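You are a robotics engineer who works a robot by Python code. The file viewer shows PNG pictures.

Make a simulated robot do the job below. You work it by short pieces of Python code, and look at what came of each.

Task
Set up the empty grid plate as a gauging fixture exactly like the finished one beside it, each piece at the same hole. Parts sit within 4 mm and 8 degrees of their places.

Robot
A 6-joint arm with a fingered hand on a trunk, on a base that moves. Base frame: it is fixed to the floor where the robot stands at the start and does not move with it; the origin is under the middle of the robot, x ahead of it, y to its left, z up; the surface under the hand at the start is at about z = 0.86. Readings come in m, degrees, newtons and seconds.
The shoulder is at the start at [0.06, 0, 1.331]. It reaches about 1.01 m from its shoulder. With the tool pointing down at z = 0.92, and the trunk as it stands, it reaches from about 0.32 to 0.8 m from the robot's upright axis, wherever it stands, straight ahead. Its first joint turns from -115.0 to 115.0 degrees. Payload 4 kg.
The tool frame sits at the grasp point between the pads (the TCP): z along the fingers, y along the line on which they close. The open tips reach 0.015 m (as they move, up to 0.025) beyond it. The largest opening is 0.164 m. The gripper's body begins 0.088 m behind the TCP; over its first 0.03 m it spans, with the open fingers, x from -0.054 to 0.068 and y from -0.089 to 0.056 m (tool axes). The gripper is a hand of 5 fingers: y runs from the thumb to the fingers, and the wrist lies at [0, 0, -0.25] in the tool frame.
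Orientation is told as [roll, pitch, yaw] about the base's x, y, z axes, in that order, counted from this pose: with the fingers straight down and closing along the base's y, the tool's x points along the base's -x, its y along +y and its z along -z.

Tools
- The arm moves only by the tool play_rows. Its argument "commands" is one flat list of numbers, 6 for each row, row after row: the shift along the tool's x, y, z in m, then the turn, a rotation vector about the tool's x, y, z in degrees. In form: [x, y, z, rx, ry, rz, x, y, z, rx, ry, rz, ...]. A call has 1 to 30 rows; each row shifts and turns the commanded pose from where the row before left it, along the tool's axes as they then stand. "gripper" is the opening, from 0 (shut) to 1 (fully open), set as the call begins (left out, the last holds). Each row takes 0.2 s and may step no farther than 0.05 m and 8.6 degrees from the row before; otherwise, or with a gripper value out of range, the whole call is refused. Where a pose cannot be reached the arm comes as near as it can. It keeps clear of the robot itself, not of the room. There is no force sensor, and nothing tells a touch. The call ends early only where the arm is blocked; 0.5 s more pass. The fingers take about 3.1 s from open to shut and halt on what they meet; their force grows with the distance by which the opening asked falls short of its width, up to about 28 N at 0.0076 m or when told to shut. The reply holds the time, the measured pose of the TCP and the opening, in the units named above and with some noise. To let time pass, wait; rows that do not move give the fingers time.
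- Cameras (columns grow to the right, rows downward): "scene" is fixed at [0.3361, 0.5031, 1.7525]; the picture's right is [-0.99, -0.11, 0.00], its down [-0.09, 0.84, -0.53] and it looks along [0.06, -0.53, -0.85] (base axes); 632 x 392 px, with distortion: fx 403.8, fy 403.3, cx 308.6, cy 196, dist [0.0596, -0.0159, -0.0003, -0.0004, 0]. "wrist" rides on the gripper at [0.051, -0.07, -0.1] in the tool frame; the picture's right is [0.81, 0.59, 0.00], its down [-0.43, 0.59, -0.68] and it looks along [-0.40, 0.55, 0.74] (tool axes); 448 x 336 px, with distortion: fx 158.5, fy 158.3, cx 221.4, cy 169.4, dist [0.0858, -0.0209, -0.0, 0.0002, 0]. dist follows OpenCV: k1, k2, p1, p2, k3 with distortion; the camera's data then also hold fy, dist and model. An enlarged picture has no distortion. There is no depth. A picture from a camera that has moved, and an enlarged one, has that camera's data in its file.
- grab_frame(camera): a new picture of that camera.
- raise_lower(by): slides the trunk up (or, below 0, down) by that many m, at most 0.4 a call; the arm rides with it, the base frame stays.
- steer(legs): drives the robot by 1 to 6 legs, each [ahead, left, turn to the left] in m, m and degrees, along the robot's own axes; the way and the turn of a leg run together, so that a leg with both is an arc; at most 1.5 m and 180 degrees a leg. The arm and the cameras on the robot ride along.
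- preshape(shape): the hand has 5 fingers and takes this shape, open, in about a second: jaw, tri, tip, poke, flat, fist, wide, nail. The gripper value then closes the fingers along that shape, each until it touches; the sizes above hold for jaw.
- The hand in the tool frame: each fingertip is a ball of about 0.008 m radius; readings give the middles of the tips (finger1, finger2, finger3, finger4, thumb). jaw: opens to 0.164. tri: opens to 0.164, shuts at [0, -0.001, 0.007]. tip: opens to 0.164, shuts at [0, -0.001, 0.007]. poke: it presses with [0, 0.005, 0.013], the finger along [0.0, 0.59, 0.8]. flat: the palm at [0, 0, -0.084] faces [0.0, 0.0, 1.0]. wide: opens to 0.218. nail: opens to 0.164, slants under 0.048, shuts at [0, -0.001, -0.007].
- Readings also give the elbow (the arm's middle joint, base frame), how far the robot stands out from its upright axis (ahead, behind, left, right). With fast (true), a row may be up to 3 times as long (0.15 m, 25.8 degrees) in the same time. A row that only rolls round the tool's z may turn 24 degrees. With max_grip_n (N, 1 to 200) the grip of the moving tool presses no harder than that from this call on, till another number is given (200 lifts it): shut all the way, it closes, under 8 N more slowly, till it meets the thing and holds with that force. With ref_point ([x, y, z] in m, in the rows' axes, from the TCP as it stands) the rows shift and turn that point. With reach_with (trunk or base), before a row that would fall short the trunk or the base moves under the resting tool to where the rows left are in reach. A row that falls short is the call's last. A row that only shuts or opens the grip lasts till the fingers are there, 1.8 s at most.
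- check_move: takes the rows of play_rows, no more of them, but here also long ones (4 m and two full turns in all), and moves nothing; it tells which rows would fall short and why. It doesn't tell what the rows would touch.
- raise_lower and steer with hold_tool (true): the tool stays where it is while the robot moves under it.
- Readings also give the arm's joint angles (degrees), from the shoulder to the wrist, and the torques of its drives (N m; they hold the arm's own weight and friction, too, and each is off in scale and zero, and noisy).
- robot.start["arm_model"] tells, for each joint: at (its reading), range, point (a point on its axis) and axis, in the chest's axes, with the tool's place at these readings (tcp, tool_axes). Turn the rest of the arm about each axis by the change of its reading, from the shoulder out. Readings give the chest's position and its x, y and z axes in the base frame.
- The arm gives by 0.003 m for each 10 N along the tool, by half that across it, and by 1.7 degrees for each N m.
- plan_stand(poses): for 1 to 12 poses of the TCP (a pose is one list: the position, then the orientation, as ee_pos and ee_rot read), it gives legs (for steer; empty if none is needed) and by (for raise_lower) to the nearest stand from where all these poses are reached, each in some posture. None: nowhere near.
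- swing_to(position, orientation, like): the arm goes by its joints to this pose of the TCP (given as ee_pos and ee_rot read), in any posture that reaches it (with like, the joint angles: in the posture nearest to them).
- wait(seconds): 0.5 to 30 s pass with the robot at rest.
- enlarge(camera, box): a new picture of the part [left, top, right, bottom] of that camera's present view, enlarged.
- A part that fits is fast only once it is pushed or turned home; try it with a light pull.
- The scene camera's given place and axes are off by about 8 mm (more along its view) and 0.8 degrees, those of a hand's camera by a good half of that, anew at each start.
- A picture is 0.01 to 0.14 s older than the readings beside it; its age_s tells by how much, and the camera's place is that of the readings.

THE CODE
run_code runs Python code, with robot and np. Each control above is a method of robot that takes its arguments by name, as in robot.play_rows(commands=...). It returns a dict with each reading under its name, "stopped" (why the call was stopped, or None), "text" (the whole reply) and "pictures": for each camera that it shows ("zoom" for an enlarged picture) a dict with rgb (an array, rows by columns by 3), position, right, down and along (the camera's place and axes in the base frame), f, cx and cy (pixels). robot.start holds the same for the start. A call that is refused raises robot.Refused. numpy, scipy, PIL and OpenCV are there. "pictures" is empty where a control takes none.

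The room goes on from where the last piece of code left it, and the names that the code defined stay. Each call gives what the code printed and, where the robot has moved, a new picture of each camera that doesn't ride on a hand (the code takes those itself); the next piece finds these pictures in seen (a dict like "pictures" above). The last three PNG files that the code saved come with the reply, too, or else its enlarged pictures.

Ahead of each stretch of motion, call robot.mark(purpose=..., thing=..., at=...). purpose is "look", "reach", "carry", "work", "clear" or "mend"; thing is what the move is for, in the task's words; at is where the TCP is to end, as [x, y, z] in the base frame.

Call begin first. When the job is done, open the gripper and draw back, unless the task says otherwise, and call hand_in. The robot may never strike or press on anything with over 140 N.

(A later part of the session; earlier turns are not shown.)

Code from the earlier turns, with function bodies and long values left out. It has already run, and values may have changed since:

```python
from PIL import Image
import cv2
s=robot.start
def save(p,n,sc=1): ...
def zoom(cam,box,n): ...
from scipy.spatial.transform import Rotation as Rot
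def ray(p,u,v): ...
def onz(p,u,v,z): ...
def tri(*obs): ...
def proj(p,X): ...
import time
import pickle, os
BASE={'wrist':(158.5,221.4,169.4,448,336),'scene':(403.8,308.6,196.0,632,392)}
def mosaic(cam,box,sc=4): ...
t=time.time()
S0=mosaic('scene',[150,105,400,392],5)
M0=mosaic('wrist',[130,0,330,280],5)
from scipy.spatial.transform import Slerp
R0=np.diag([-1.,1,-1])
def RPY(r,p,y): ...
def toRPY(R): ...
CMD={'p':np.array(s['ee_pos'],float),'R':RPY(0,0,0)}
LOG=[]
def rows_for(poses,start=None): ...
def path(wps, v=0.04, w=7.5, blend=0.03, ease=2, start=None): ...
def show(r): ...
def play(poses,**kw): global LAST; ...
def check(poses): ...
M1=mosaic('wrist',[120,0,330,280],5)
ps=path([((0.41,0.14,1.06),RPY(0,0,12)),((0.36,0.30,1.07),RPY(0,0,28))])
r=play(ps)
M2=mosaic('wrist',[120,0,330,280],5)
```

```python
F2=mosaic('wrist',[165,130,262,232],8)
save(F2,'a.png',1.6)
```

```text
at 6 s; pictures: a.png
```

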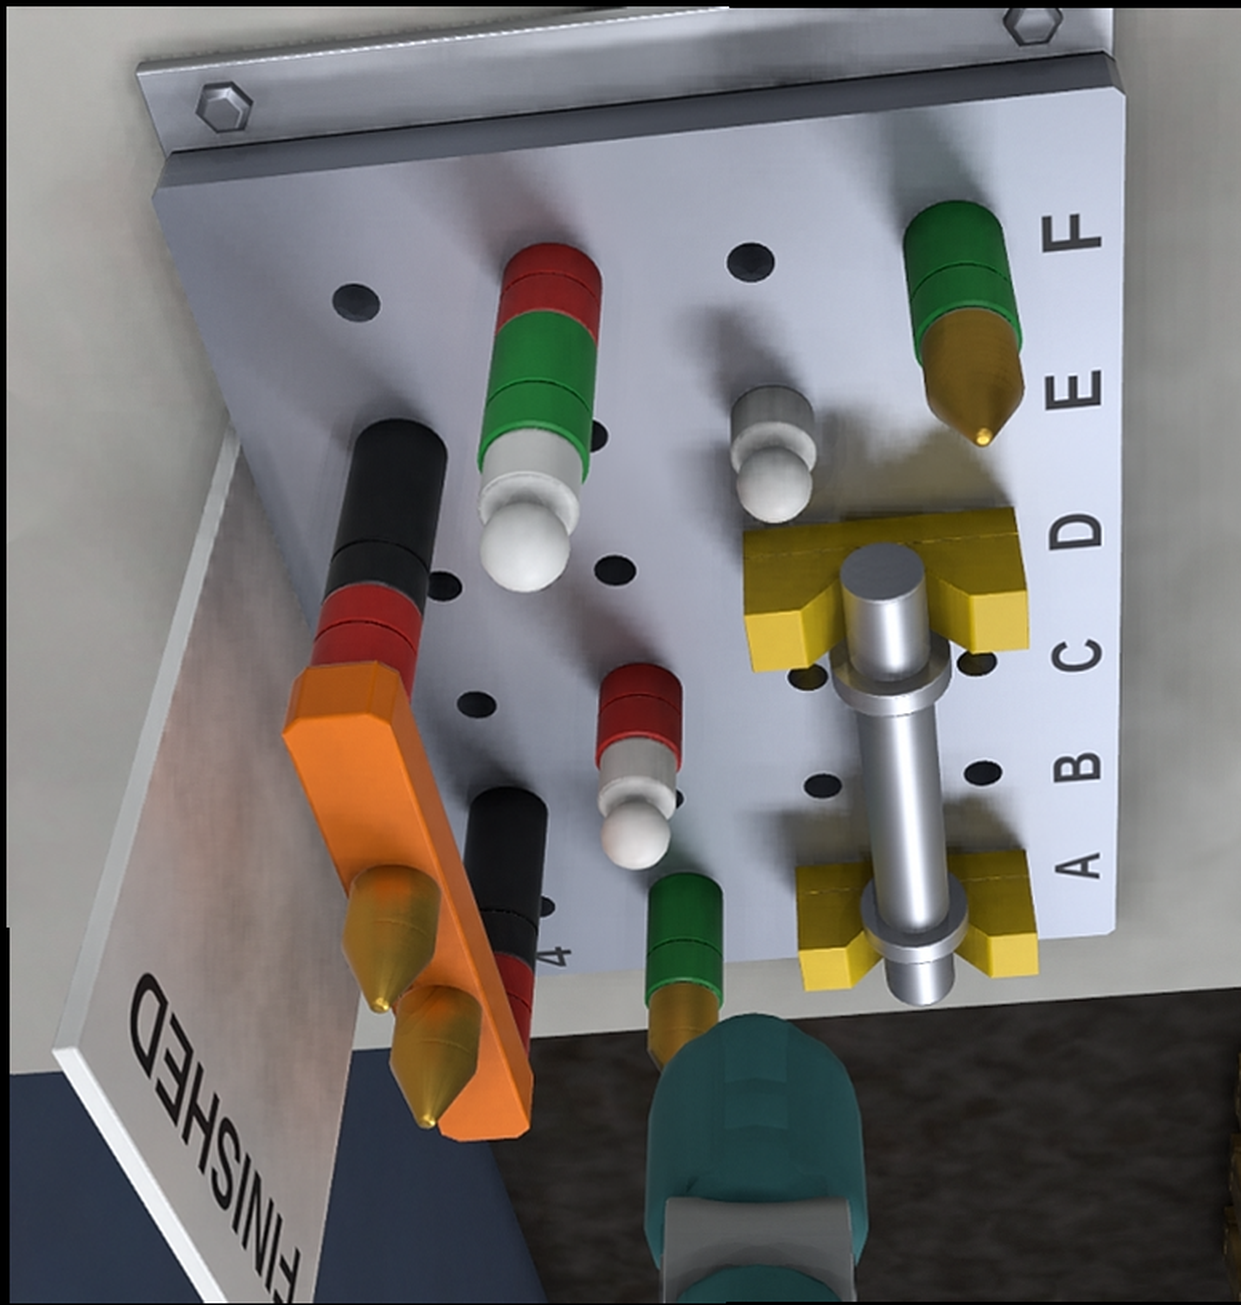

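```python
from scipy.optimize import least_squares
from scipy.ndimage import map_coordinates, gaussian_filter
def gray(p):
    if 'g' not in p: p['g']=gaussian_filter(p['rgb'].astype(np.float32).mean(2),0.7)
    return p['g']
def fit_hole(p,u,v,z=0.873,r0=0.0043,sign=1):
    g=gray(p);c=onz(p,u,v,z);r=r0
    for it in range(3):
        pts=[]
        for a in np.linspace(0,2*np.pi,48,endpoint=False):
            rr=np.linspace(r*(0.55 if it==0 else 0.75),r*(1.5 if it==0 else 1.25),50)
            X=c+np.outer(rr,[np.cos(a),np.sin(a),0]);uv=proj(p,X)
            val=map_coordinates(g,[uv[:,1],uv[:,0]],order=1);d=np.gradient(val)*sign
            d=gaussian_filter(d,1.5);k=int(np.argmax(d))
            if 0<k<49: pts.append(X[k])
        pts=np.array(pts)
        f=least_squares(lambda q:np.hypot(pts[:,0]-q[0],pts[:,1]-q[1])-q[2],[c[0],c[1],r],loss='soft_l1',f_scale=0.0001)
        c=np.array([f.x[0],f.x[1],z]);r=f.x[2]
    return proj(p,c)[0],r,np.median(np.abs(f.fun))
H={}
H['S0']={'F4':(722,756),'F3':(797,765),'F2':(873,774),'F1':(949,783),'E4':(710,827),'E3':(787,836),'E2':(864,846),'E1':(942,855),'D4':(698,901),'D3':(776,911),'D2':(855,921),'D1':(934,931),'C4':(685,978),'C3':(765,988),'C2':(846,999),'C1':(927,1009),'B4':(672,1058),'B3':(754,1069),'B2':(836,1080),'B1':(919,1091),'A4':(658,1143),'A3':(742,1154),'A2':(826,1165),'A1':(910,1177),
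'r10':(1014,272),'r11':(1009,325),'r12':(1004,380),'r13':(999,437),'r14':(993,495),'r15':(987,556),
'r20':(941,265),'r21':(935,317),'r22':(929,372),'r23':(922,428),'r24':(915,486),'r25':(908,547),
'r32':(854,364),'r33':(846,420),'r34':(838,478),'r35':(829,538),'r40':(789,275),'r41':(781,328),'r42':(762,440),'r43':(752,498),'r50':(712,294),'r51':(681,460)}
H['M0']={'r10':(772,658),'r11':(799,716),'r12':(824,767),'r13':(846,814),'r14':(866,856),'r20':(687,703),'r21':(718,756),'r22':(745,804),'r23':(771,847),'r24':(794,886),'r25':(815,922),'r32':(673,838),'r33':(701,877),'r34':(726,914),'r35':(749,947),'r40':(552,808),'r41':(586,851),'r42':(646,925),'r43':(672,958),'r50':(505,862),'r51':(600,966),
'F4':(766,1063),'F3':(817,1046),'E4':(784,1085),'E3':(833,1069),'D4':(800,1106),'C4':(816,1126),'B4':(830,1144)}
H['M1']={'r50':(172,113),'r51':(429,468),'r42':(493,338),'r43':(556,442),'r33':(579,172),'r34':(642,302),'r35':(695,411),'r24':(768,203),'r25':(814,327),'r14':(913,90),
'F4':(748,731),'F3':(830,688),'F2':(920,642),'E4':(781,785),'E3':(859,748),'E2':(944,707),'D4':(810,834),'D3':(885,800),'C4':(836,878),'C3':(908,848),'B4':(859,918),'A4':(880,954)}
H['M2']={'C4':(263,203),'C3':(385,184),'C2':(509,164),'C1':(636,144),'B4':(300,346),'B3':(410,330),'B2':(522,314),'B1':(637,298),'A4':(330,465),'A3':(431,451),'A2':(534,438),'A1':(638,424),
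'fF4':(363,768),'fF2':(518,752),'fD3':(465,872),'fC4':(411,925),'fB2':(546,957),'fB1':(609,952)}
V={'S0':S0,'M0':M0,'M1':M1,'M2':M2}
OBS={}
for k in H:
    OBS[k]={}
    rs=[]
    for n,(u,v) in H[k].items():
        uv,r,e=fit_hole(V[k],u,v);OBS[k][n]=uv;rs.append((n,round(r*1000,2),round(e*1000,2),(uv-[u,v]).round(1).tolist()))
    print(k,rs)
```

```text
S0 [('F4', np.float64(4.11), np.float64(0.03), [-0.3, -0.7]), ('F3', np.float64(4.11), np.float64(0.03), [-0.0, -0.6]), ('F2', np.float64(4.11), np.float64(0.03), [-0.2, -0.4]), ('F1', np.float64(4.13), np.float64(0.04), [-0.1, -0.2]), ('E4', np.float64(4.09), np.float64(0.06), [-0.0, -0.5]), ('E3', np.float64(4.12), np.float64(0.05), [-0.2, -0.1]), ('E2', np.float64(4.11), np.float64(0.06), [0.2, -0.5]), ('E1', np.float64(4.13), np.float64(0.04), [-0.2, 0.0]), ('D4', np.float64(4.15), np.float64(0.03), [-0.3, -0.5]), ('D3', np.float64(4.15), np.float64(0.03), [0.3, -0.6]), ('D2', np.float64(4.15), np.float64(0.03), [0.1, -0.6]), ('D1', np.float64(4.15), np.float64(0.03), [0.4, -0.6]), ('C4', np.float64(4.14), np.float64(0.02), [0.2, -0.4]), ('C3', np.float64(4.14), np.float64(0.04), [0.3, -0.1]), ('C2', np.float64(4.14), np.float64(0.03), [-0.3, -0.7]), ('C1', np.float64(4.16), np.float64(0.04), [-0.2, -0.2]), ('B4', np.float64(4.19), np.float64(0.03), [0.0, 0.2]), ('B3', np.float64(4.18), np.float64(0.03), [-0.2, 0.2]), ('B2', np.float64(4.16), np.float64(0.02), [0.0, 0.2]), ('B1', np.float64(4.15), np.float64(0.02), [-0.2, 0.1]), ('A4', np.float64(4.16), np.float64(0.02), [0.2, -0.5]), ('A3', np.float64(4.17), np.float64(0.03), [-0.3, -0.2]), ('A2', np.float64(4.16), np.float64(0.02), [-0.2, 0.2]), ('A1', np.float64(4.16), np.float64(0.02), [0.3, -0.4]), ('r10', np.float64(4.47), np.float64(0.06), [-0.2, -0.1]), ('r11',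 np.float64(4.48), np.float64(0.06), [-0.1, -0.5]), ('r12', np.float64(4.51), np.float64(0.06), [-0.1, -0.5]), ('r13', np.float64(4.51), np.float64(0.07), [-0.4, -1.0]), ('r14', np.float64(4.49), np.float64(0.06), [0.1, -0.3]), ('r15', np.float64(4.49), np.float64(0.06), [0.4, -0.6]), ('r20', np.float64(4.48), np.float64(0.06), [0.3, -0.5]), ('r21', np.float64(4.47), np.float64(0.03), [0.2, -0.1]), ('r22', np.float64(4.5), np.float64(0.07), [-0.2, -0.6]), ('r23', np.float64(4.5), np.float64(0.06), [0.1, -0.2]), ('r24', np.float64(4.49), np.float64(0.03), [0.2, 0.1]), ('r25', np.float64(4.51), np.float64(0.07), [0.1, -0.5]), ('r32', np.float64(4.51), np.float64(0.03), [0.1, -0.6]), ('r33', np.float64(4.48), np.float64(0.07), [0.1, -0.4]), ('r34', np.float64(4.45), np.float64(0.02), [-0.1, -0.5]), ('r35', np.float64(4.5), np.float64(0.07), [0.4, -0.3]), ('r40', np.float64(4.46), np.float64(0.07), [0.5, 0.1]), ('r41', np.float64(4.44), np.float64(0.06), [-0.3, -0.1]), ('r42', np.float64(4.45), np.float64(0.03), [-0.0, -0.5]), ('r43', np.float64(4.47), np.float64(0.06), [0.2, 0.2]), ('r50', np.float64(4.42), np.float64(0.07), [0.5, -0.2]), ('r51', np.float64(4.48), np.float64(0.05), [-0.3, 0.1])]
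M0 [('r10', np.float64(4.64), np.float64(0.07), [-0.1, 0.3]), ('r11', np.float64(4.64), np.float64(0.07), [0.4, -0.3]), ('r12', np.float64(4.61), np.float64(0.07), [0.1, 0.1]), ('r13', np.float64(4.61), np.float64(0.07), [0.4, -0.3]), ('r14', np.float64(4.62), np.float64(0.07), [0.6, -0.5]), ('r20', np.float64(4.68), np.float64(0.07), [-0.0, 0.5]), ('r21', np.float64(4.61), np.float64(0.04), [-0.2, 0.2]), ('r22', np.float64(4.64), np.float64(0.07), [0.7, -0.3]), ('r23', np.float64(4.59), np.float64(0.07), [-0.1, -0.5]), ('r24', np.float64(4.64), np.float64(0.08), [-0.3, -0.3]), ('r25', np.float64(4.63), np.float64(0.07), [-0.4, -0.5]), ('r32', np.float64(4.61), np.float64(0.07), [-0.0, -0.7]), ('r33', np.float64(4.62), np.float64(0.07), [-0.5, 0.3]), ('r34', np.float64(4.62), np.float64(0.07), [-0.4, -0.2]), ('r35', np.float64(4.62), np.float64(0.11), [-0.2, 0.3]), ('r40', np.float64(4.62), np.float64(0.07), [-0.0, 0.1]), ('r41', np.float64(4.63), np.float64(0.06), [0.1, -0.5]), ('r42', np.float64(4.63), np.float64(0.1), [-0.3, -0.3]), ('r43', np.float64(4.59), np.float64(0.11), [-0.1, -0.7]), ('r50', np.float64(4.64), np.float64(0.07), [0.1, -0.4]), ('r51', np.float64(4.59), np.float64(0.09), [-0.3, -0.0]), ('F4', np.float64(4.09), np.float64(0.18), [-0.2, -0.6]), ('F3', np.float64(4.23), np.float64(0.1), [-0.5, -0.3]), ('E4', np.float64(4.29), np.float64(0.17), [-0.5, -0.2]), ('E3', np.float64(4.19), np.float64(0.18), [-0.3, 0.3]), ('D4', np.float64(4.21), np.float64(0.16), [0.0, -0.2]), ('C4', np.float64(4.17), np.float64(0.19), [-0.6, -0.6]), ('B4', np.float64(4.26), np.float64(0.16), [-0.0, -0.3])]
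M1 [('r50', np.float64(4.67), np.float64(0.02), [0.2, 0.4]), ('r51', np.float64(4.67), np.float64(0.03), [-0.1, 0.4]), ('r42', np.float64(4.67), np.float64(0.02), [0.5, 0.4]), ('r43', np.float64(4.66), np.float64(0.02), [0.7, 0.4]), ('r33', np.float64(4.67), np.float64(0.03), [0.3, 0.9]), ('r34', np.float64(4.68), np.float64(0.03), [0.1, 0.0]), ('r35', np.float64(4.66), np.float64(0.03), [0.3, 0.2]), ('r24', np.float64(4.66), np.float64(0.02), [0.1, 0.5]), ('r25', np.float64(4.67), np.float64(0.03), [0.3, 0.7]), ('r14', np.float64(4.66), np.float64(0.02), [-0.1, 0.4]), ('F4', np.float64(4.28), np.float64(0.02), [0.6, -0.3]), ('F3', np.float64(4.3), np.float64(0.05), [0.5, 0.5]), ('F2', np.float64(4.31), np.float64(0.03), [-0.4, 0.4]), ('E4', np.float64(4.29), np.float64(0.06), [-0.2, 0.2]), ('E3', np.float64(4.3), np.float64(0.06), [0.4, -0.4]), ('E2', np.float64(4.3), np.float64(0.06), [0.3, -0.1]), ('D4', np.float64(4.29), np.float64(0.06), [-0.4, 0.0]), ('D3', np.float64(4.28), np.float64(0.06), [-0.1, 0.4]), ('C4', np.float64(4.27), np.float64(0.07), [-0.3, -0.1]), ('C3', np.float64(4.27), np.float64(0.07), [-0.0, -0.5]), ('B4', np.float64(4.26), np.float64(0.07), [0.1, -0.3]), ('A4', np.float64(4.27), np.float64(0.09), [0.5, -0.1])]
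M2 [('C4', np.float64(4.33), np.float64(0.02), [0.5, 0.4]), ('C3', np.float64(4.33), np.float64(0.02), [-0.6, 0.2]), ('C2', np.float64(4.33), np.float64(0.02), [-0.5, 0.5]), ('C1', np.float64(4.32), np.float64(0.02), [-0.5, 0.2]), ('B4', np.float64(4.33), np.float64(0.02), [-0.1, 0.3]), ('B3', np.float64(4.32), np.float64(0.02), [-0.2, 0.6]), ('B2', np.float64(4.32), np.float64(0.02), [0.1, 0.4]), ('B1', np.float64(4.32), np.float64(0.02), [0.0, -0.1]), ('A4', np.float64(4.35), np.float64(0.03), [-0.0, -0.1]), ('A3', np.float64(4.32), np.float64(0.02), [-0.3, 0.6]), ('A2', np.float64(4.31), np.float64(0.02), [-0.5, 0.0]), ('A1', np.float64(4.32), np.float64(0.02), [0.3, 0.2]), ('fF4', np.float64(4.33), np.float64(0.03), [0.5, -0.2]), ('fF2', np.float64(4.32), np.float64(0.03), [-0.2, 0.2]), ('fD3', np.float64(4.3), np.float64(0.06), [-0.5, 0.3]), ('fC4', np.float64(4.29), np.float64(0.1), [-0.5, -0.3]), ('fB2', np.float64(4.33), np.float64(0.08), [-0.2, -0.6]), ('fB1', np.float64(4.25), np.float64(0.08), [-0.6, -0.7])]
at 6 s; pictures: none, as the robot has not moved
```

```python
def camR(p): 
    M=np.stack([p['right'],p['down'],p['along']],1);U,_,Vt=np.linalg.svd(M);return U@Vt
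def apply(p,d,e=None):
    R=camR(p);pos=np.array(p['position'])+R@d[:3];R=R@Rot.from_rotvec(d[3:6]).as_matrix()
    if e is not None:
        pos=pos+e[:3];R=Rot.from_rotvec(e[3:6]).as_matrix()@R
    q=dict(p);q.update(position=pos,right=R[:,0],down=R[:,1],along=R[:,2]);return q
def gridpt(n,x,y,th,z,pitch):
    i='ABCDEF'.index(n[0]);j=int(n[1])-1
    a=np.array([np.cos(th),np.sin(th)]);b=np.array([np.sin(th),-np.cos(th)])
    return np.r_[np.array([x,y])+a*j*pitch+b*i*pitch,z]
def bundle(sp=0.0005,sr=0.1,fixpitch=None,verbose=True):
    rn=sorted({n for k in OBS for n in OBS[k] if n[0]=='r'});wv=[k for k in OBS if k[0]!='S']
    x0=np.r_[np.zeros(12),[0.308,0.304,0,0.873,0.036],[0.33,0.61,0],0.87,np.concatenate([onz(S0,*OBS['S0'][n],0.87)[:2] for n in rn]),np.zeros(6*len(wv))]
    def unpack(x):
        return x[:6],x[6:12],x[12:17],x[17:20],x[20],dict(zip(rn,x[21:21+2*len(rn)].reshape(-1,2))),dict(zip(wv,x[21+2*len(rn):].reshape(-1,6)))
    def res(x,det=False):
        ds,dw,pl,fp,rz,rk,ev=unpack(x);out=[];D={}
        for k in OBS:
            c=apply(V[k],ds) if k[0]=='S' else apply(V[k],dw,ev[k])
            X=[np.r_[rk[n],rz] if n[0]=='r' else gridpt(n[1:],*fp,pl[3],pl[4]) if n[0]=='f' else gridpt(n,*pl) for n in OBS[k]]
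            e=proj(c,np.array(X))-np.array(list(OBS[k].values()));D[k]=e;out.append(e.ravel()/0.3)
        if det: return D
        out+= [ds[:3]/0.008,ds[3:]/np.radians(0.8),dw[:3]/0.004,dw[3:]/np.radians(0.45)]
        for k in wv: out+=[ev[k][:3]/sp,ev[k][3:]/np.radians(sr)]
        if fixpitch: out.append([(pl[4]-fixpitch)/1e-6])
        return np.concatenate(out)
    f=least_squares(res,x0,x_scale=0.001,loss='soft_l1')
    ds,dw,pl,fp,rz,rk,ev=unpack(f.x);sd=np.sqrt(np.diag(np.linalg.inv(f.jac.T@f.jac)))
    if verbose:
        print('cost',f.cost,{k:round(float(np.sqrt((e**2).mean())),2) for k,e in res(f.x,True).items()})
        print('scene',ds[:3]*1000,np.degrees(ds[3:]));print('wrist',dw[:3]*1000,np.degrees(dw[3:]),'sd',sd[6:9]*1000,np.degrees(sd[9:12]))
        print('plate',pl[:2],np.degrees(pl[2]),pl[3],pl[4]*1000,'sd',sd[12:17]*1000,'fin',fp[:2],np.degrees(fp[2]),'rack z',rz)
        for k in wv: print(k,(ev[k][:3]*1000).round(2),np.degrees(ev[k][3:]).round(3))
    return dict(ds=ds,dw=dw,pl=pl,fp=fp,rz=rz,rk=rk,ev=ev)
B=bundle()
B2=bundle(fixpitch=0.035)
B3=bundle(fixpitch=0.036)
```

```text
cost 5.988692945542945 {'S0': 0.07, 'M0': 0.05, 'M1': 0.04, 'M2': 0.04}
scene [ 0.1775 -9.1471 -1.0202] [ 0.0508 -0.3191 -0.0811]
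wrist [ 1.5011 -0.2643  1.1904] [ 0.3531 -0.0968  0.1269] sd [2.2553 2.9673 3.3279] [0.0714 0.1175 0.1152]
plate [0.3132 0.2966] -1.259441117203415 0.876741498562115 35.869245781761165 sd [2.2461 2.3622 2.262  3.8984 0.0778] fin [0.3401 0.6051] -1.2623693851388558 rack z 0.8756729550093871
M0 [ 0.   -0.06 -0.24] [ 0.002 -0.013 -0.084]
M1 [-0.    0.1   0.61] [0.03  0.    0.027]
M2 [ 0.   -0.02 -0.2 ] [-0.051 -0.001  0.032]
cost 27.9942858960668 {'S0': 0.07, 'M0': 0.06, 'M1': 0.04, 'M2': 0.04}
scene [ 15.2346 -10.8742  13.9427] [ 0.0788 -0.2422  0.0059]
wrist [16.0258 -3.3802 -5.0536] [ 0.3657 -0.1674  0.2103] sd [2.4916 4.9169 5.7767] [0.0724 0.1564 0.162 ]
plate [0.2992 0.2901] -1.3730430318013958 0.8864878278677849 35.00003142019855 sd [2.4038 3.7631 3.5176 6.6477 0.001 ] fin [0.326 0.591] -1.3738438184597632 rack z 0.885419469720162
M0 [ 0.33  6.89 -0.33] [ 0.008 -0.033 -0.086]
M1 [-0.74 -0.31  1.12] [0.031 0.044 0.029]
M2 [ 0.17 -0.21 -0.18] [-0.047 -0.023  0.026]
cost 7.2216806448122615 {'S0': 0.07, 'M0': 0.05, 'M1': 0.04, 'M2': 0.04}
scene [-2.4386 -8.882  -3.1871] [ 0.0347 -0.3325 -0.0872]
wrist [-1.0316  0.1786  2.3677] [ 0.348  -0.0922  0.1172] sd [1.7838 3.078  3.6308] [0.0714 0.1199 0.1177]
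plate [0.3158 0.2978] -1.2476272090292844 0.8751256613493694 35.99998312746137 sd [1.8037 2.3912 2.337  4.1234 0.001 ] fin [0.3426 0.6074] -1.250829160084749 rack z 0.8740715870786085
M0 [-0.08 -0.67 -0.24] [-0.003 -0.008 -0.085]
M1 [0.08 0.46 0.51] [ 0.034 -0.007  0.026]
M2 [-0.01  0.08 -0.17] [-0.051  0.002  0.034]
at 6 s; pictures: none, as the robot has not moved
```

```python
B=B3
def cal(p,k=None):
    if p.get('cam','')=='scene': return apply(p,B['ds'])
    return apply(p,B['dw'],B['ev'].get(k))
C={k:cal(V[k],k) for k in V}
def crop(p,X,half=0.035,size=420,):
    uv=proj(p,X)[0];d=(np.array(X)-p['position'])@p['along'];h=half*p['f']/d;k=size/(2*h)
    M=np.array([[k,0,size/2-k*uv[0]],[0,k,size/2-k*uv[1]]])
    q=dict(p);q.pop('g',None);q['rgb']=cv2.warpAffine(p['rgb'],M,(size,size),flags=cv2.INTER_CUBIC)
    q['f']=p['f']*k;q['cx']=k*p['cx']+M[0,2];q['cy']=k*p['cy']+M[1,2];return q
def sheet(ims,n,cols=3):
    ims=[i['rgb'] if isinstance(i,dict) else i for i in ims]
    while len(ims)%cols: ims.append(np.zeros_like(ims[0]))
    Image.fromarray(np.vstack([np.hstack(ims[i:i+cols]) for i in range(0,len(ims),cols)])).save(n)
T={}
T['red_s1']=tri((C['S0'],906,161),(C['M0'],579,654))
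T['red_s2']=tri((C['S0'],613,561),(C['M0'],627,1058),(C['M1'],503,683))
T['green1']=tri((C['S0'],592,454),(C['M0'],563,1042),(C['M1'],367,613))
T['green2']=tri((C['S0'],569,702),(C['M0'],673,1120),(C['M1'],599,830))
T['green3']=tri((C['S0'],246,335),(C['M0'],278,1095))
T['black_s']=tri((C['S0'],399,289),(C['M0'],334,1058))
T['white1']=tri((C['S0'],1113,186),(C['M0'],861,492))
T['white2']=tri((C['S0'],748,572),(C['M0'],722,1021),(C['M1'],654,580))
T['white3']=tri((C['S0'],359,674),(C['M0'],542,1143),(C['M1'],408,899))
T['brass1']=tri((C['S0'],528,219),(C['M0'],325,938))
T['brass2']=tri((C['S0'],426,509),(C['M1'],289,773))
T['brass3']=tri((C['S0'],417,802),(C['M0'],629,1163),(C['M1'],550,941))
T['brass4']=tri((C['S0'],568,844),(C['M0'],723,1143),(C['M1'],689,897))
T['bar1']=tri((C['S0'],440,158),(C['M0'],191,919))
T['bar2']=tri((C['S0'],443,207),(C['M0'],248,946))
T['tablecorner']=tri((C['S0'],1138,187),(C['M0'],856,371))
T['flange']=tri((C['S0'],676,678),(C['M1'],635,677))
T['rackflange']=tri((C['S0'],543,583),(C['M1'],431,692))
for k,v in T.items(): print(k,v)
sheet([crop(C[k],X,0.04) for X in ([0.31,0.065,0.87],[0.435,-0.23,0.87],[0.29,-0.23,0.87]) for k in ('S0','M0','M1')],'a.png')
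sheet([crop(C[k],X,0.08,600) for X in ([0.53,-0.22,0.88],[0.66,-0.04,0.88],[0.76,-0.19,0.875]) for k in ('S0','M0')],'b.png',2)
```

```text
red_s1 (array([ 0.3618, -0.2466,  0.889 ]), [0.0003, 0.0003])
red_s2 (array([0.4849, 0.0264, 0.8927]), [0.0003, 0.0006, 0.0002])
green1 (array([ 0.503 , -0.028 ,  0.9025]), [0.0002, 0.0003, 0.0004])
green2 (array([0.4922, 0.1068, 0.8991]), [0.0001, 0.0004, 0.0003])
green3 (array([ 0.6964, -0.0838,  0.8985]), [0.0001, 0.0001])
black_s (array([ 0.6179, -0.1109,  0.9135]), [0.0, 0.0])
white1 (array([ 0.2463, -0.2418,  0.8878]), [0.0001, 0.0001])
white2 (array([0.4179, 0.0252, 0.8923]), [0.0002, 0.0002, 0.0003])
white3 (array([0.5963, 0.0981, 0.8881]), [0.0001, 0.0003, 0.0003])
brass1 (array([ 0.5646, -0.1804,  0.8928]), [0.0001, 0.0001])
brass2 (array([0.5821, 0.0074, 0.8932]), [0.0001, 0.0001])
brass3 (array([0.5547, 0.1608, 0.892 ]), [0.0004, 0.0006, 0.0005])
brass4 (array([0.4819, 0.1737, 0.8925]), [0.0001, 0.0004, 0.0004])
bar1 (array([ 0.6254, -0.2282,  0.8806]), [0.0001, 0.0001])
bar2 (array([ 0.6163, -0.1929,  0.881 ]), [0.0, 0.0])
tablecorner (array([ 0.2285, -0.2685,  0.8573]), [0.0001, 0.0001])
flange (array([0.4485, 0.0716, 0.862 ]), [0.0, 0.0])
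rackflange (array([0.5231, 0.026 , 0.8617]), [0.0001, 0.0001])
at 6 s; pictures: a.png, b.png
```

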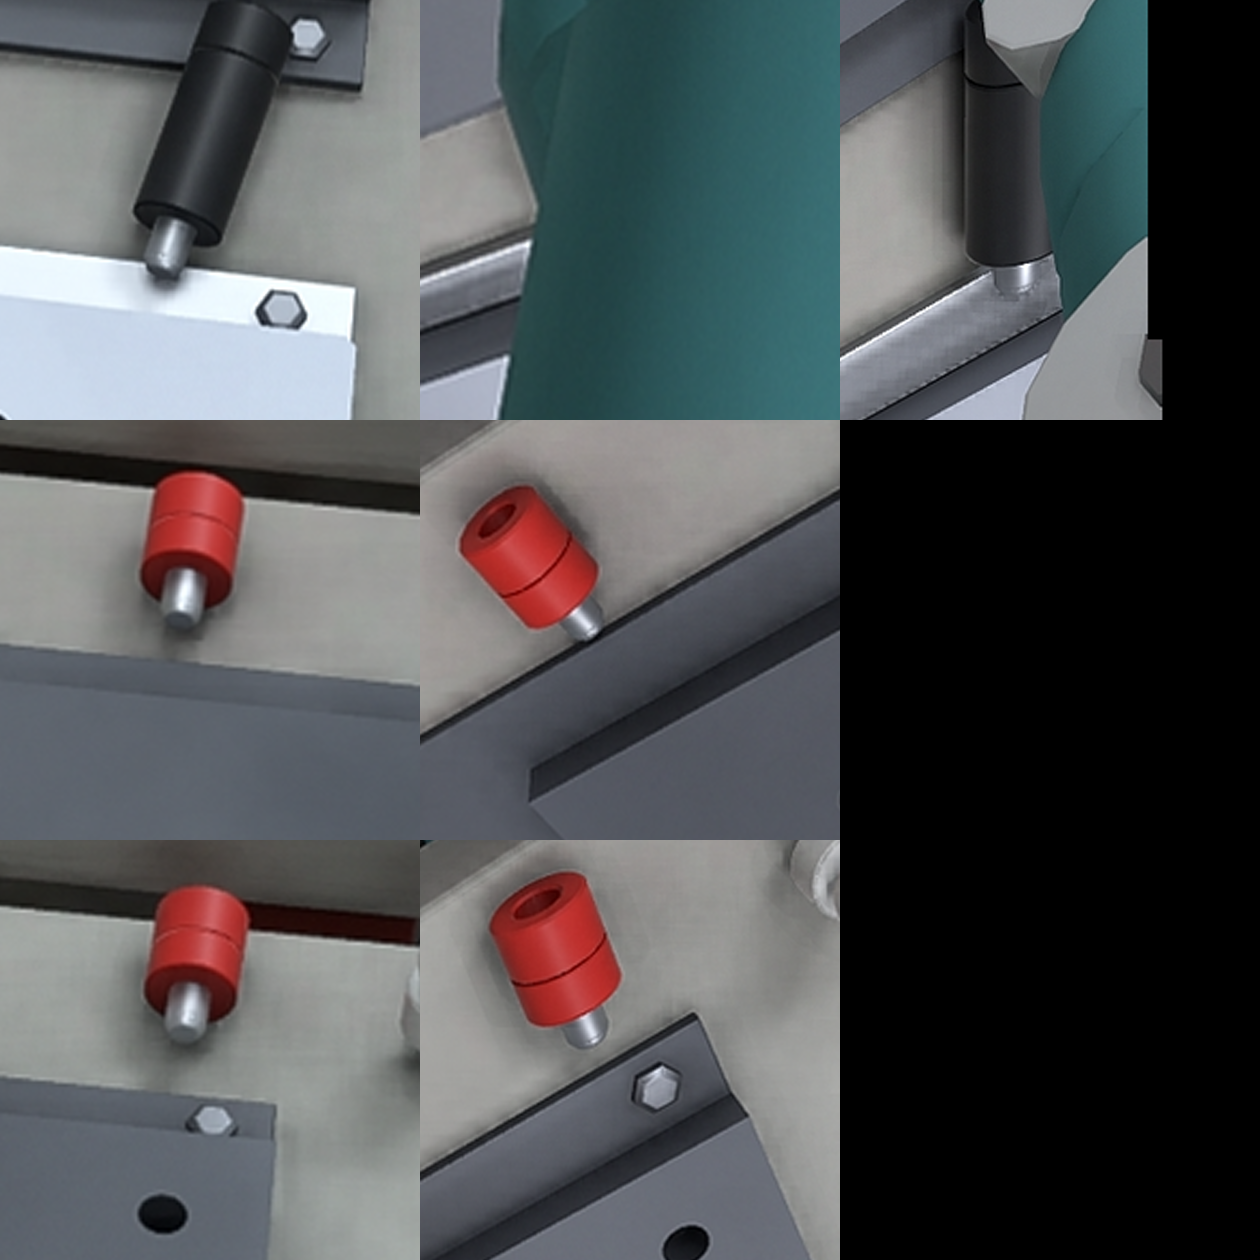

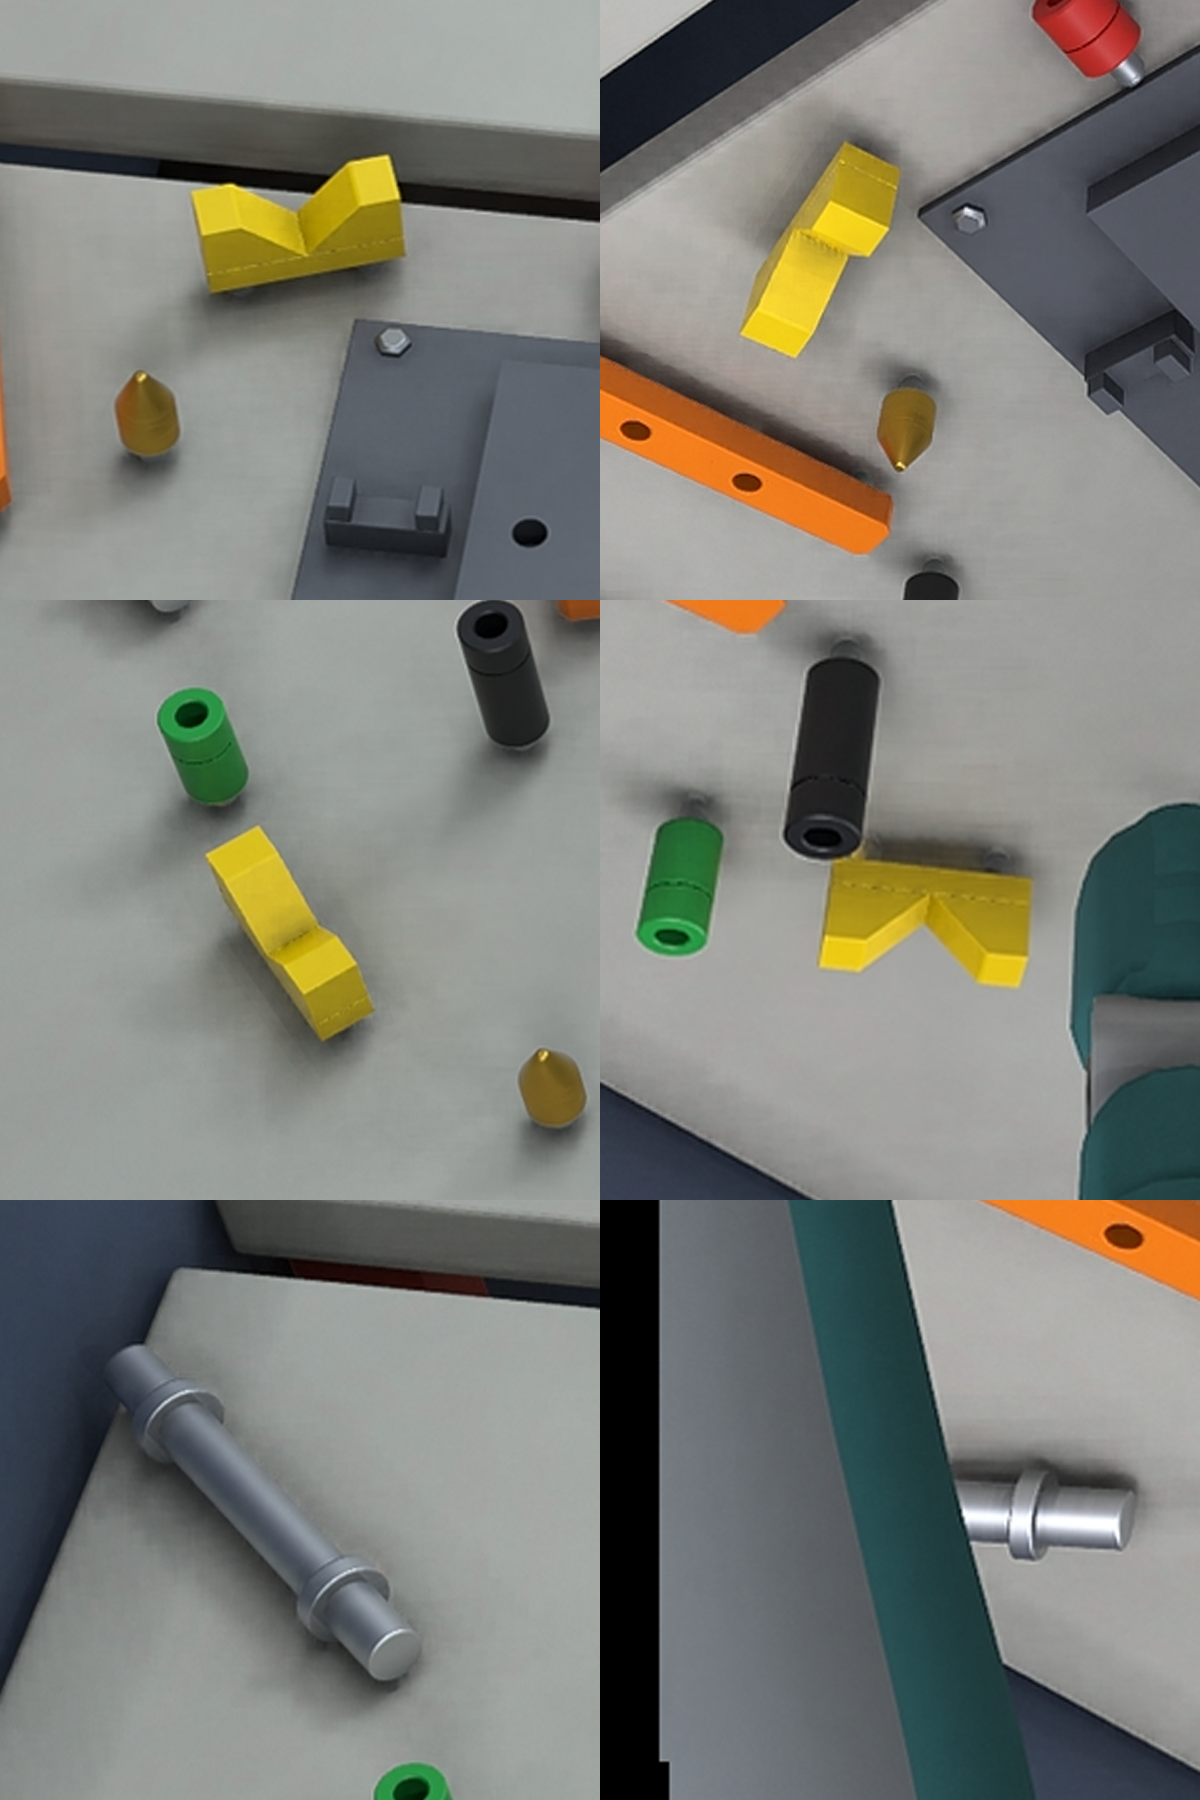

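```python
from scipy.spatial import ConvexHull
def frame(a):
    a=np.array(a,float);a/=np.linalg.norm(a);u=np.cross(a,[0.3,0.5,0.1] if abs(a[2])>0.9 else [0,0,1]);u/=np.linalg.norm(u);return u,np.cross(a,u),a
AN=np.linspace(0,2*np.pi,90,endpoint=False)
def rev(base,a,prof):
    u,v,a=frame(a);ring=np.outer(np.cos(AN),u)+np.outer(np.sin(AN),v)
    return np.vstack([np.array(base)+a*h+r*ring for h,r in prof])
def col(p):
    if 'c' not in p: p['c']=np.stack([gaussian_filter(p['rgb'][...,i].astype(np.float32),0.7) for i in range(3)],-1)
    return p['c']
def feat(c,kind):
    R,G,Bl=c[...,0],c[...,1],c[...,2]
    if kind=='red': return R-(G+Bl)/2
    if kind=='green': return G-(R+Bl)/2
    if kind in('yellow','brass'): return (R+G)/2-Bl
    if kind=='orange': return R-Bl
    if kind=='black': return -(R+G+Bl)/3
    if kind=='white': return (R+G+Bl)/3
def hull_samples(uv,step=2.5):
    h=uv[ConvexHull(uv).vertices];e=np.roll(h,-1,0)-h;L=np.linalg.norm(e,axis=1);cs=np.r_[0,np.cumsum(L)]
    t=np.arange(0,cs[-1],step);i=np.searchsorted(cs,t,'right')-1
    P=h[i]+e[i]*((t-cs[i])/L[i])[:,None];N=np.stack([e[i,1],-e[i,0]],1)/L[i][:,None];return P,N
def edges(p,P,N,kind,win,minG=3):
    c=col(p);t=np.arange(-win,win+.01,0.25);Q=P[:,None]+N[:,None]*t[None,:,None]
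    val=np.stack([map_coordinates(c[...,i],[Q[...,1],Q[...,0]],order=1,mode='nearest') for i in range(3)],-1)
    if kind=='any': g=np.linalg.norm(np.gradient(val,axis=1),axis=2)*4
    else: g=-np.gradient(feat(val,kind),axis=1)*4
    g=gaussian_filter(g,(0,2));k=g.argmax(1);ok=(k>0)&(k<len(t)-1)&(g.max(1)>minG)
    return P+N*t[k][:,None],ok
def fit_sil(model,x0,views,kind,prior=None,wins=(6,4,2.5,2),mask=None,step=2.5,minG=3):
    x=np.array(x0,float)
    for win in wins:
        D=[]
        comps=model(x)
        for vi,p in enumerate(views):
            uvs=[proj(p,c) for c in comps]
            for ci,uv in enumerate(uvs):
                P,N=hull_samples(uv,step);keep=np.ones(len(P),bool)
                for cj,o in enumerate(uvs):
                    if cj!=ci:
                        eq=ConvexHull(o).equations;keep&=(P@eq[:,:2].T+eq[:,2]).max(1)>1.5
                kd=kind[ci] if isinstance(kind,(list,tuple)) else kind
                E,ok=edges(p,P,N,kd,win*p.get('ws',1),minG);ok&=keep
                if mask is not None: ok&=mask(p,E)
                D.append((p,ci,N[ok],(E[ok]*N[ok]).sum(1)))
        def res(x):
            comps=model(x)
            r=[((proj(p,comps[ci])@N.T).max(0)-h)/p.get('ws',1) for p,ci,N,h in D]
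            if prior is not None: r.append(prior(x))
            return np.concatenate(r)
        f=least_squares(res,x,x_scale=0.001,loss='cauchy',f_scale=0.5);x=f.x
    return x,float(np.median(np.abs(f.fun))),[len(d[3]) for d in D]
def overlay(p,comps,X=None,half=0.03,size=400,colr=(0,255,255)):
    q=crop(p,np.vstack(comps).mean(0) if X is None else X,half,size);im=q['rgb'].copy()
    for c in comps:
        uv=proj(q,c);h=uv[ConvexHull(uv).vertices];cv2.polylines(im,[(h*16).round().astype(np.int32)],True,colr,1,cv2.LINE_AA,4)
    return im
ims=[];FIT={}
for n,kind,h,vs in [('red_s1','red',.02,'S0 M0'),('red_s2','red',.02,'S0 M0 M1'),('green1','green',.03,'S0 M0 M1'),('green2','green',.03,'S0 M0 M1'),('green3','green',.03,'S0 M0'),('black_s','black',.045,'S0 M0')]:
    m=lambda x:[rev([x[0],x[1],x[2]],[0,0,1],[(-x[3],x[4]-.0005),(-x[3]+.0005,x[4]),(-.0005,x[4]),(0,x[4]-.0005)])]
    x,e,nn=fit_sil(m,np.r_[T[n][0],h,0.009],[C[k] for k in vs.split()],kind);FIT[n]=x
    print(n,(x*1000).round(2),round(e,2),nn)
    ims+=[overlay(C[k],m(x),size=300) for k in vs.split()[-2:]]
sheet(ims,'a.png',4)
```

```text
red_s1 [ 361.77 -246.23  889.28   20.52    8.82] 0.22 [53, 68]
red_s2 [484.76  26.27 893.24  20.37   8.82] 0.01 [58, 47, 74]
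green1 [503.17 -28.13 903.03  30.23   8.86] 0.04 [65, 58, 91]
green2 [492.27 107.22 899.23  30.27   8.76] 0.24 [65, 54, 77]
green3 [696.78 -83.87 899.18  30.42   8.69] 0.24 [66, 56]
black_s [ 618.05 -111.04  914.09   45.16    8.81] 0.01 [79, 76]
at 6 s; pictures: a.png
```

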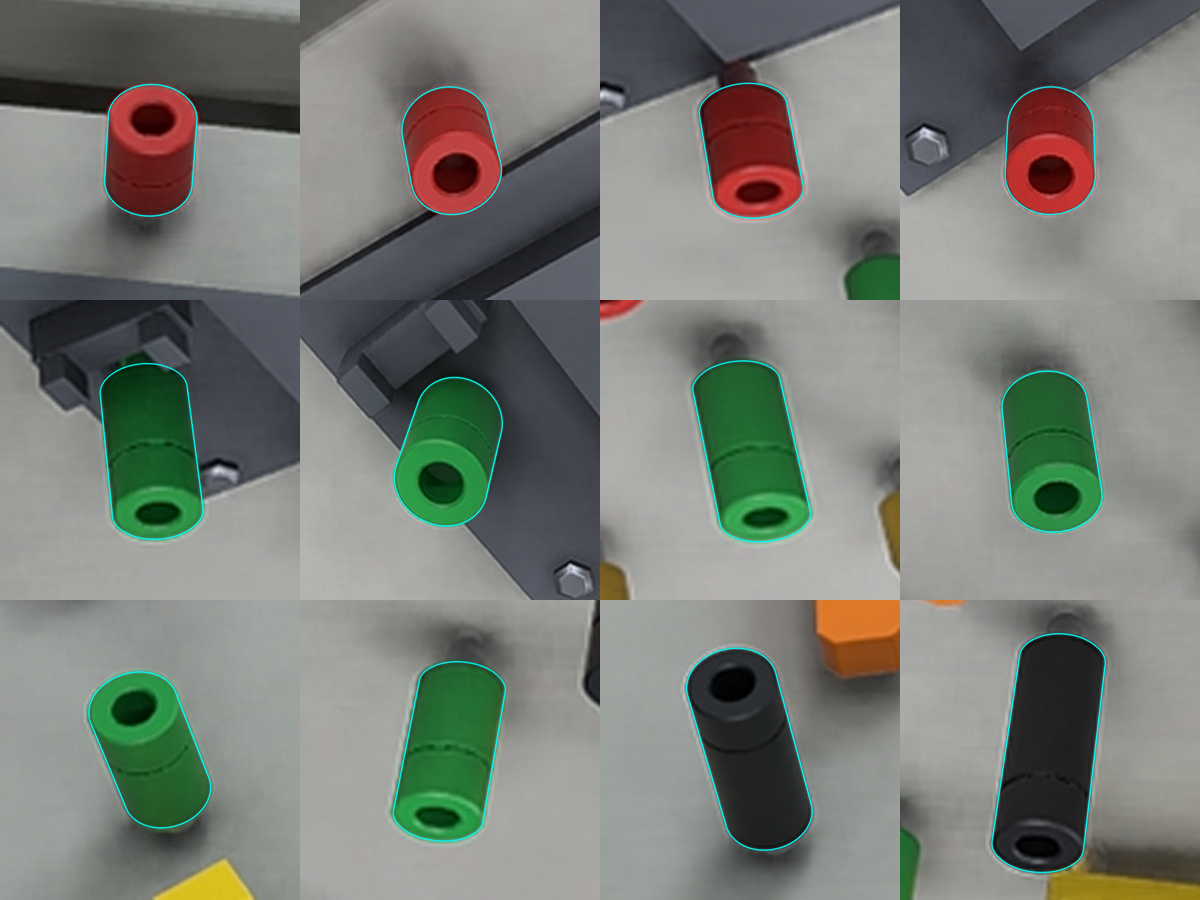

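```python
RS=0.0088
def axis(az,el): return np.array([np.cos(el)*np.cos(az),np.cos(el)*np.sin(az),np.sin(el)])
def body(b,a,h): return rev(b,a,[(0,RS-.0005),(.0005,RS),(h-.0005,RS),(h,RS-.0005)])
def peg(b,a,r=0.004): return rev(b,a,[(0,r),(-.007,r),(-.010,r-.0013)])
ims=[]
def mblack(p,E):
    return E[:,0]<950 if p['position'][2]<1.5 else np.ones(len(E),bool)
for n,kind,h,vs,x0,mk in [('red_l1','red',.02,'S0 M0',[*onz(C['S0'],767,170,0.868),-1.57,0],None),('red_l2','red',.02,'S0 M0',[*onz(C['S0'],1024,190,0.868),-1.57,0],None),('black_l','black',.045,'S0 M1',[*onz(C['S0'],948,692,0.869),-1.85,0.05],mblack)]:
    m=lambda x:[body(x[:3],axis(x[3],x[4]),h)]
    x,e,nn=fit_sil(m,x0,[C[k] for k in vs.split()],kind,wins=(8,6,4,2.5,2),mask=mk);FIT[n]=x
    print(n,(x[:3]*1000).round(2),np.degrees(x[3:]),round(e,2),nn)
    ims+=[overlay(C[k],m(x)+[peg(x[:3],axis(x[3],x[4]))],size=400,half=0.04 if h>.03 else .022) for k in vs.split()]
sheet(ims,'a.png',2)
def sphere(c,r):
    return rev(c,[0,0,1],[(r*np.sin(t),r*np.cos(t)) for t in np.linspace(-1.5,1.5,21)])
ims=[]
for n,vs in [('white1','S0 M0'),('white2','S0 M0 M1'),('white3','S0 M0 M1')]:
    m=lambda x:[rev([x[0],x[1],x[2]],[0,0,1],[(0,x[3]),(x[4],x[3])]),sphere([x[0],x[1],x[2]+x[5]],x[6])]
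    x,e,nn=fit_sil(m,np.r_[T[n][0]-[0,0,.019],0.0075,0.01,0.019,0.0065],[C[k] for k in vs.split()],'any',wins=(3,2.5,2),minG=1);FIT[n]=x
    print(n,(x*1000).round(2),round(e,2),nn)
    ims+=[overlay(C[k],m(x),size=300,half=.022) for k in vs.split()[-2:]]
for n,vs in [('brass1','S0 M0'),('brass2','S0 M1'),('brass3','S0 M0 M1'),('brass4','S0 M0 M1')]:
    m=lambda x:[rev([x[0],x[1],x[2]],[0,0,1],[(0,x[3]),(x[4],x[3]),(x[5],0.0012)])]
    x,e,nn=fit_sil(m,np.r_[T[n][0]-[0,0,.024],0.0075,0.01,0.024],[C[k] for k in vs.split()],'brass');FIT[n]=x
    print(n,(x*1000).round(2),round(e,2),nn)
    ims+=[overlay(C[k],m(x),size=300,half=.022) for k in vs.split()[-2:]]
sheet(ims,'b.png',4)
```

```text
red_l1 [ 441.21 -243.28  868.41] [-89.9482  -0.0462] 0.21 [31, 34]
red_l2 [ 294.01 -244.97  867.48] [-92.4664   3.0993] 0.29 [48, 82]
black_l [316.33  68.23 868.99] [-105.5133    4.4481] 0.4 [78, 60]
white1 [ 246.2  -241.76  869.15    7.94    9.94   19.11    6.83] 0.06 [27, 17, 44, 27]
white2 [417.74  24.55 872.76   7.81  12.2   19.6    6.79] 0.21 [32, 16, 26, 17, 41, 22]
white3 [596.41  97.99 869.37   7.96  10.14  19.34   6.47] 0.24 [30, 16, 23, 14, 32, 20]
brass1 [ 564.85 -180.32  869.14    7.67   10.89   23.43] 0.12 [44, 45]
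brass2 [582.65   7.21 869.3    7.71  10.7   23.4 ] 0.09 [46, 56]
brass3 [554.76 161.46 869.27   7.69   9.83  23.28] 0.22 [47, 36, 44]
brass4 [482.68 174.19 869.25   7.68  10.8   23.62] 0.15 [38, 37, 51]
at 6 s; pictures: a.png, b.png
```

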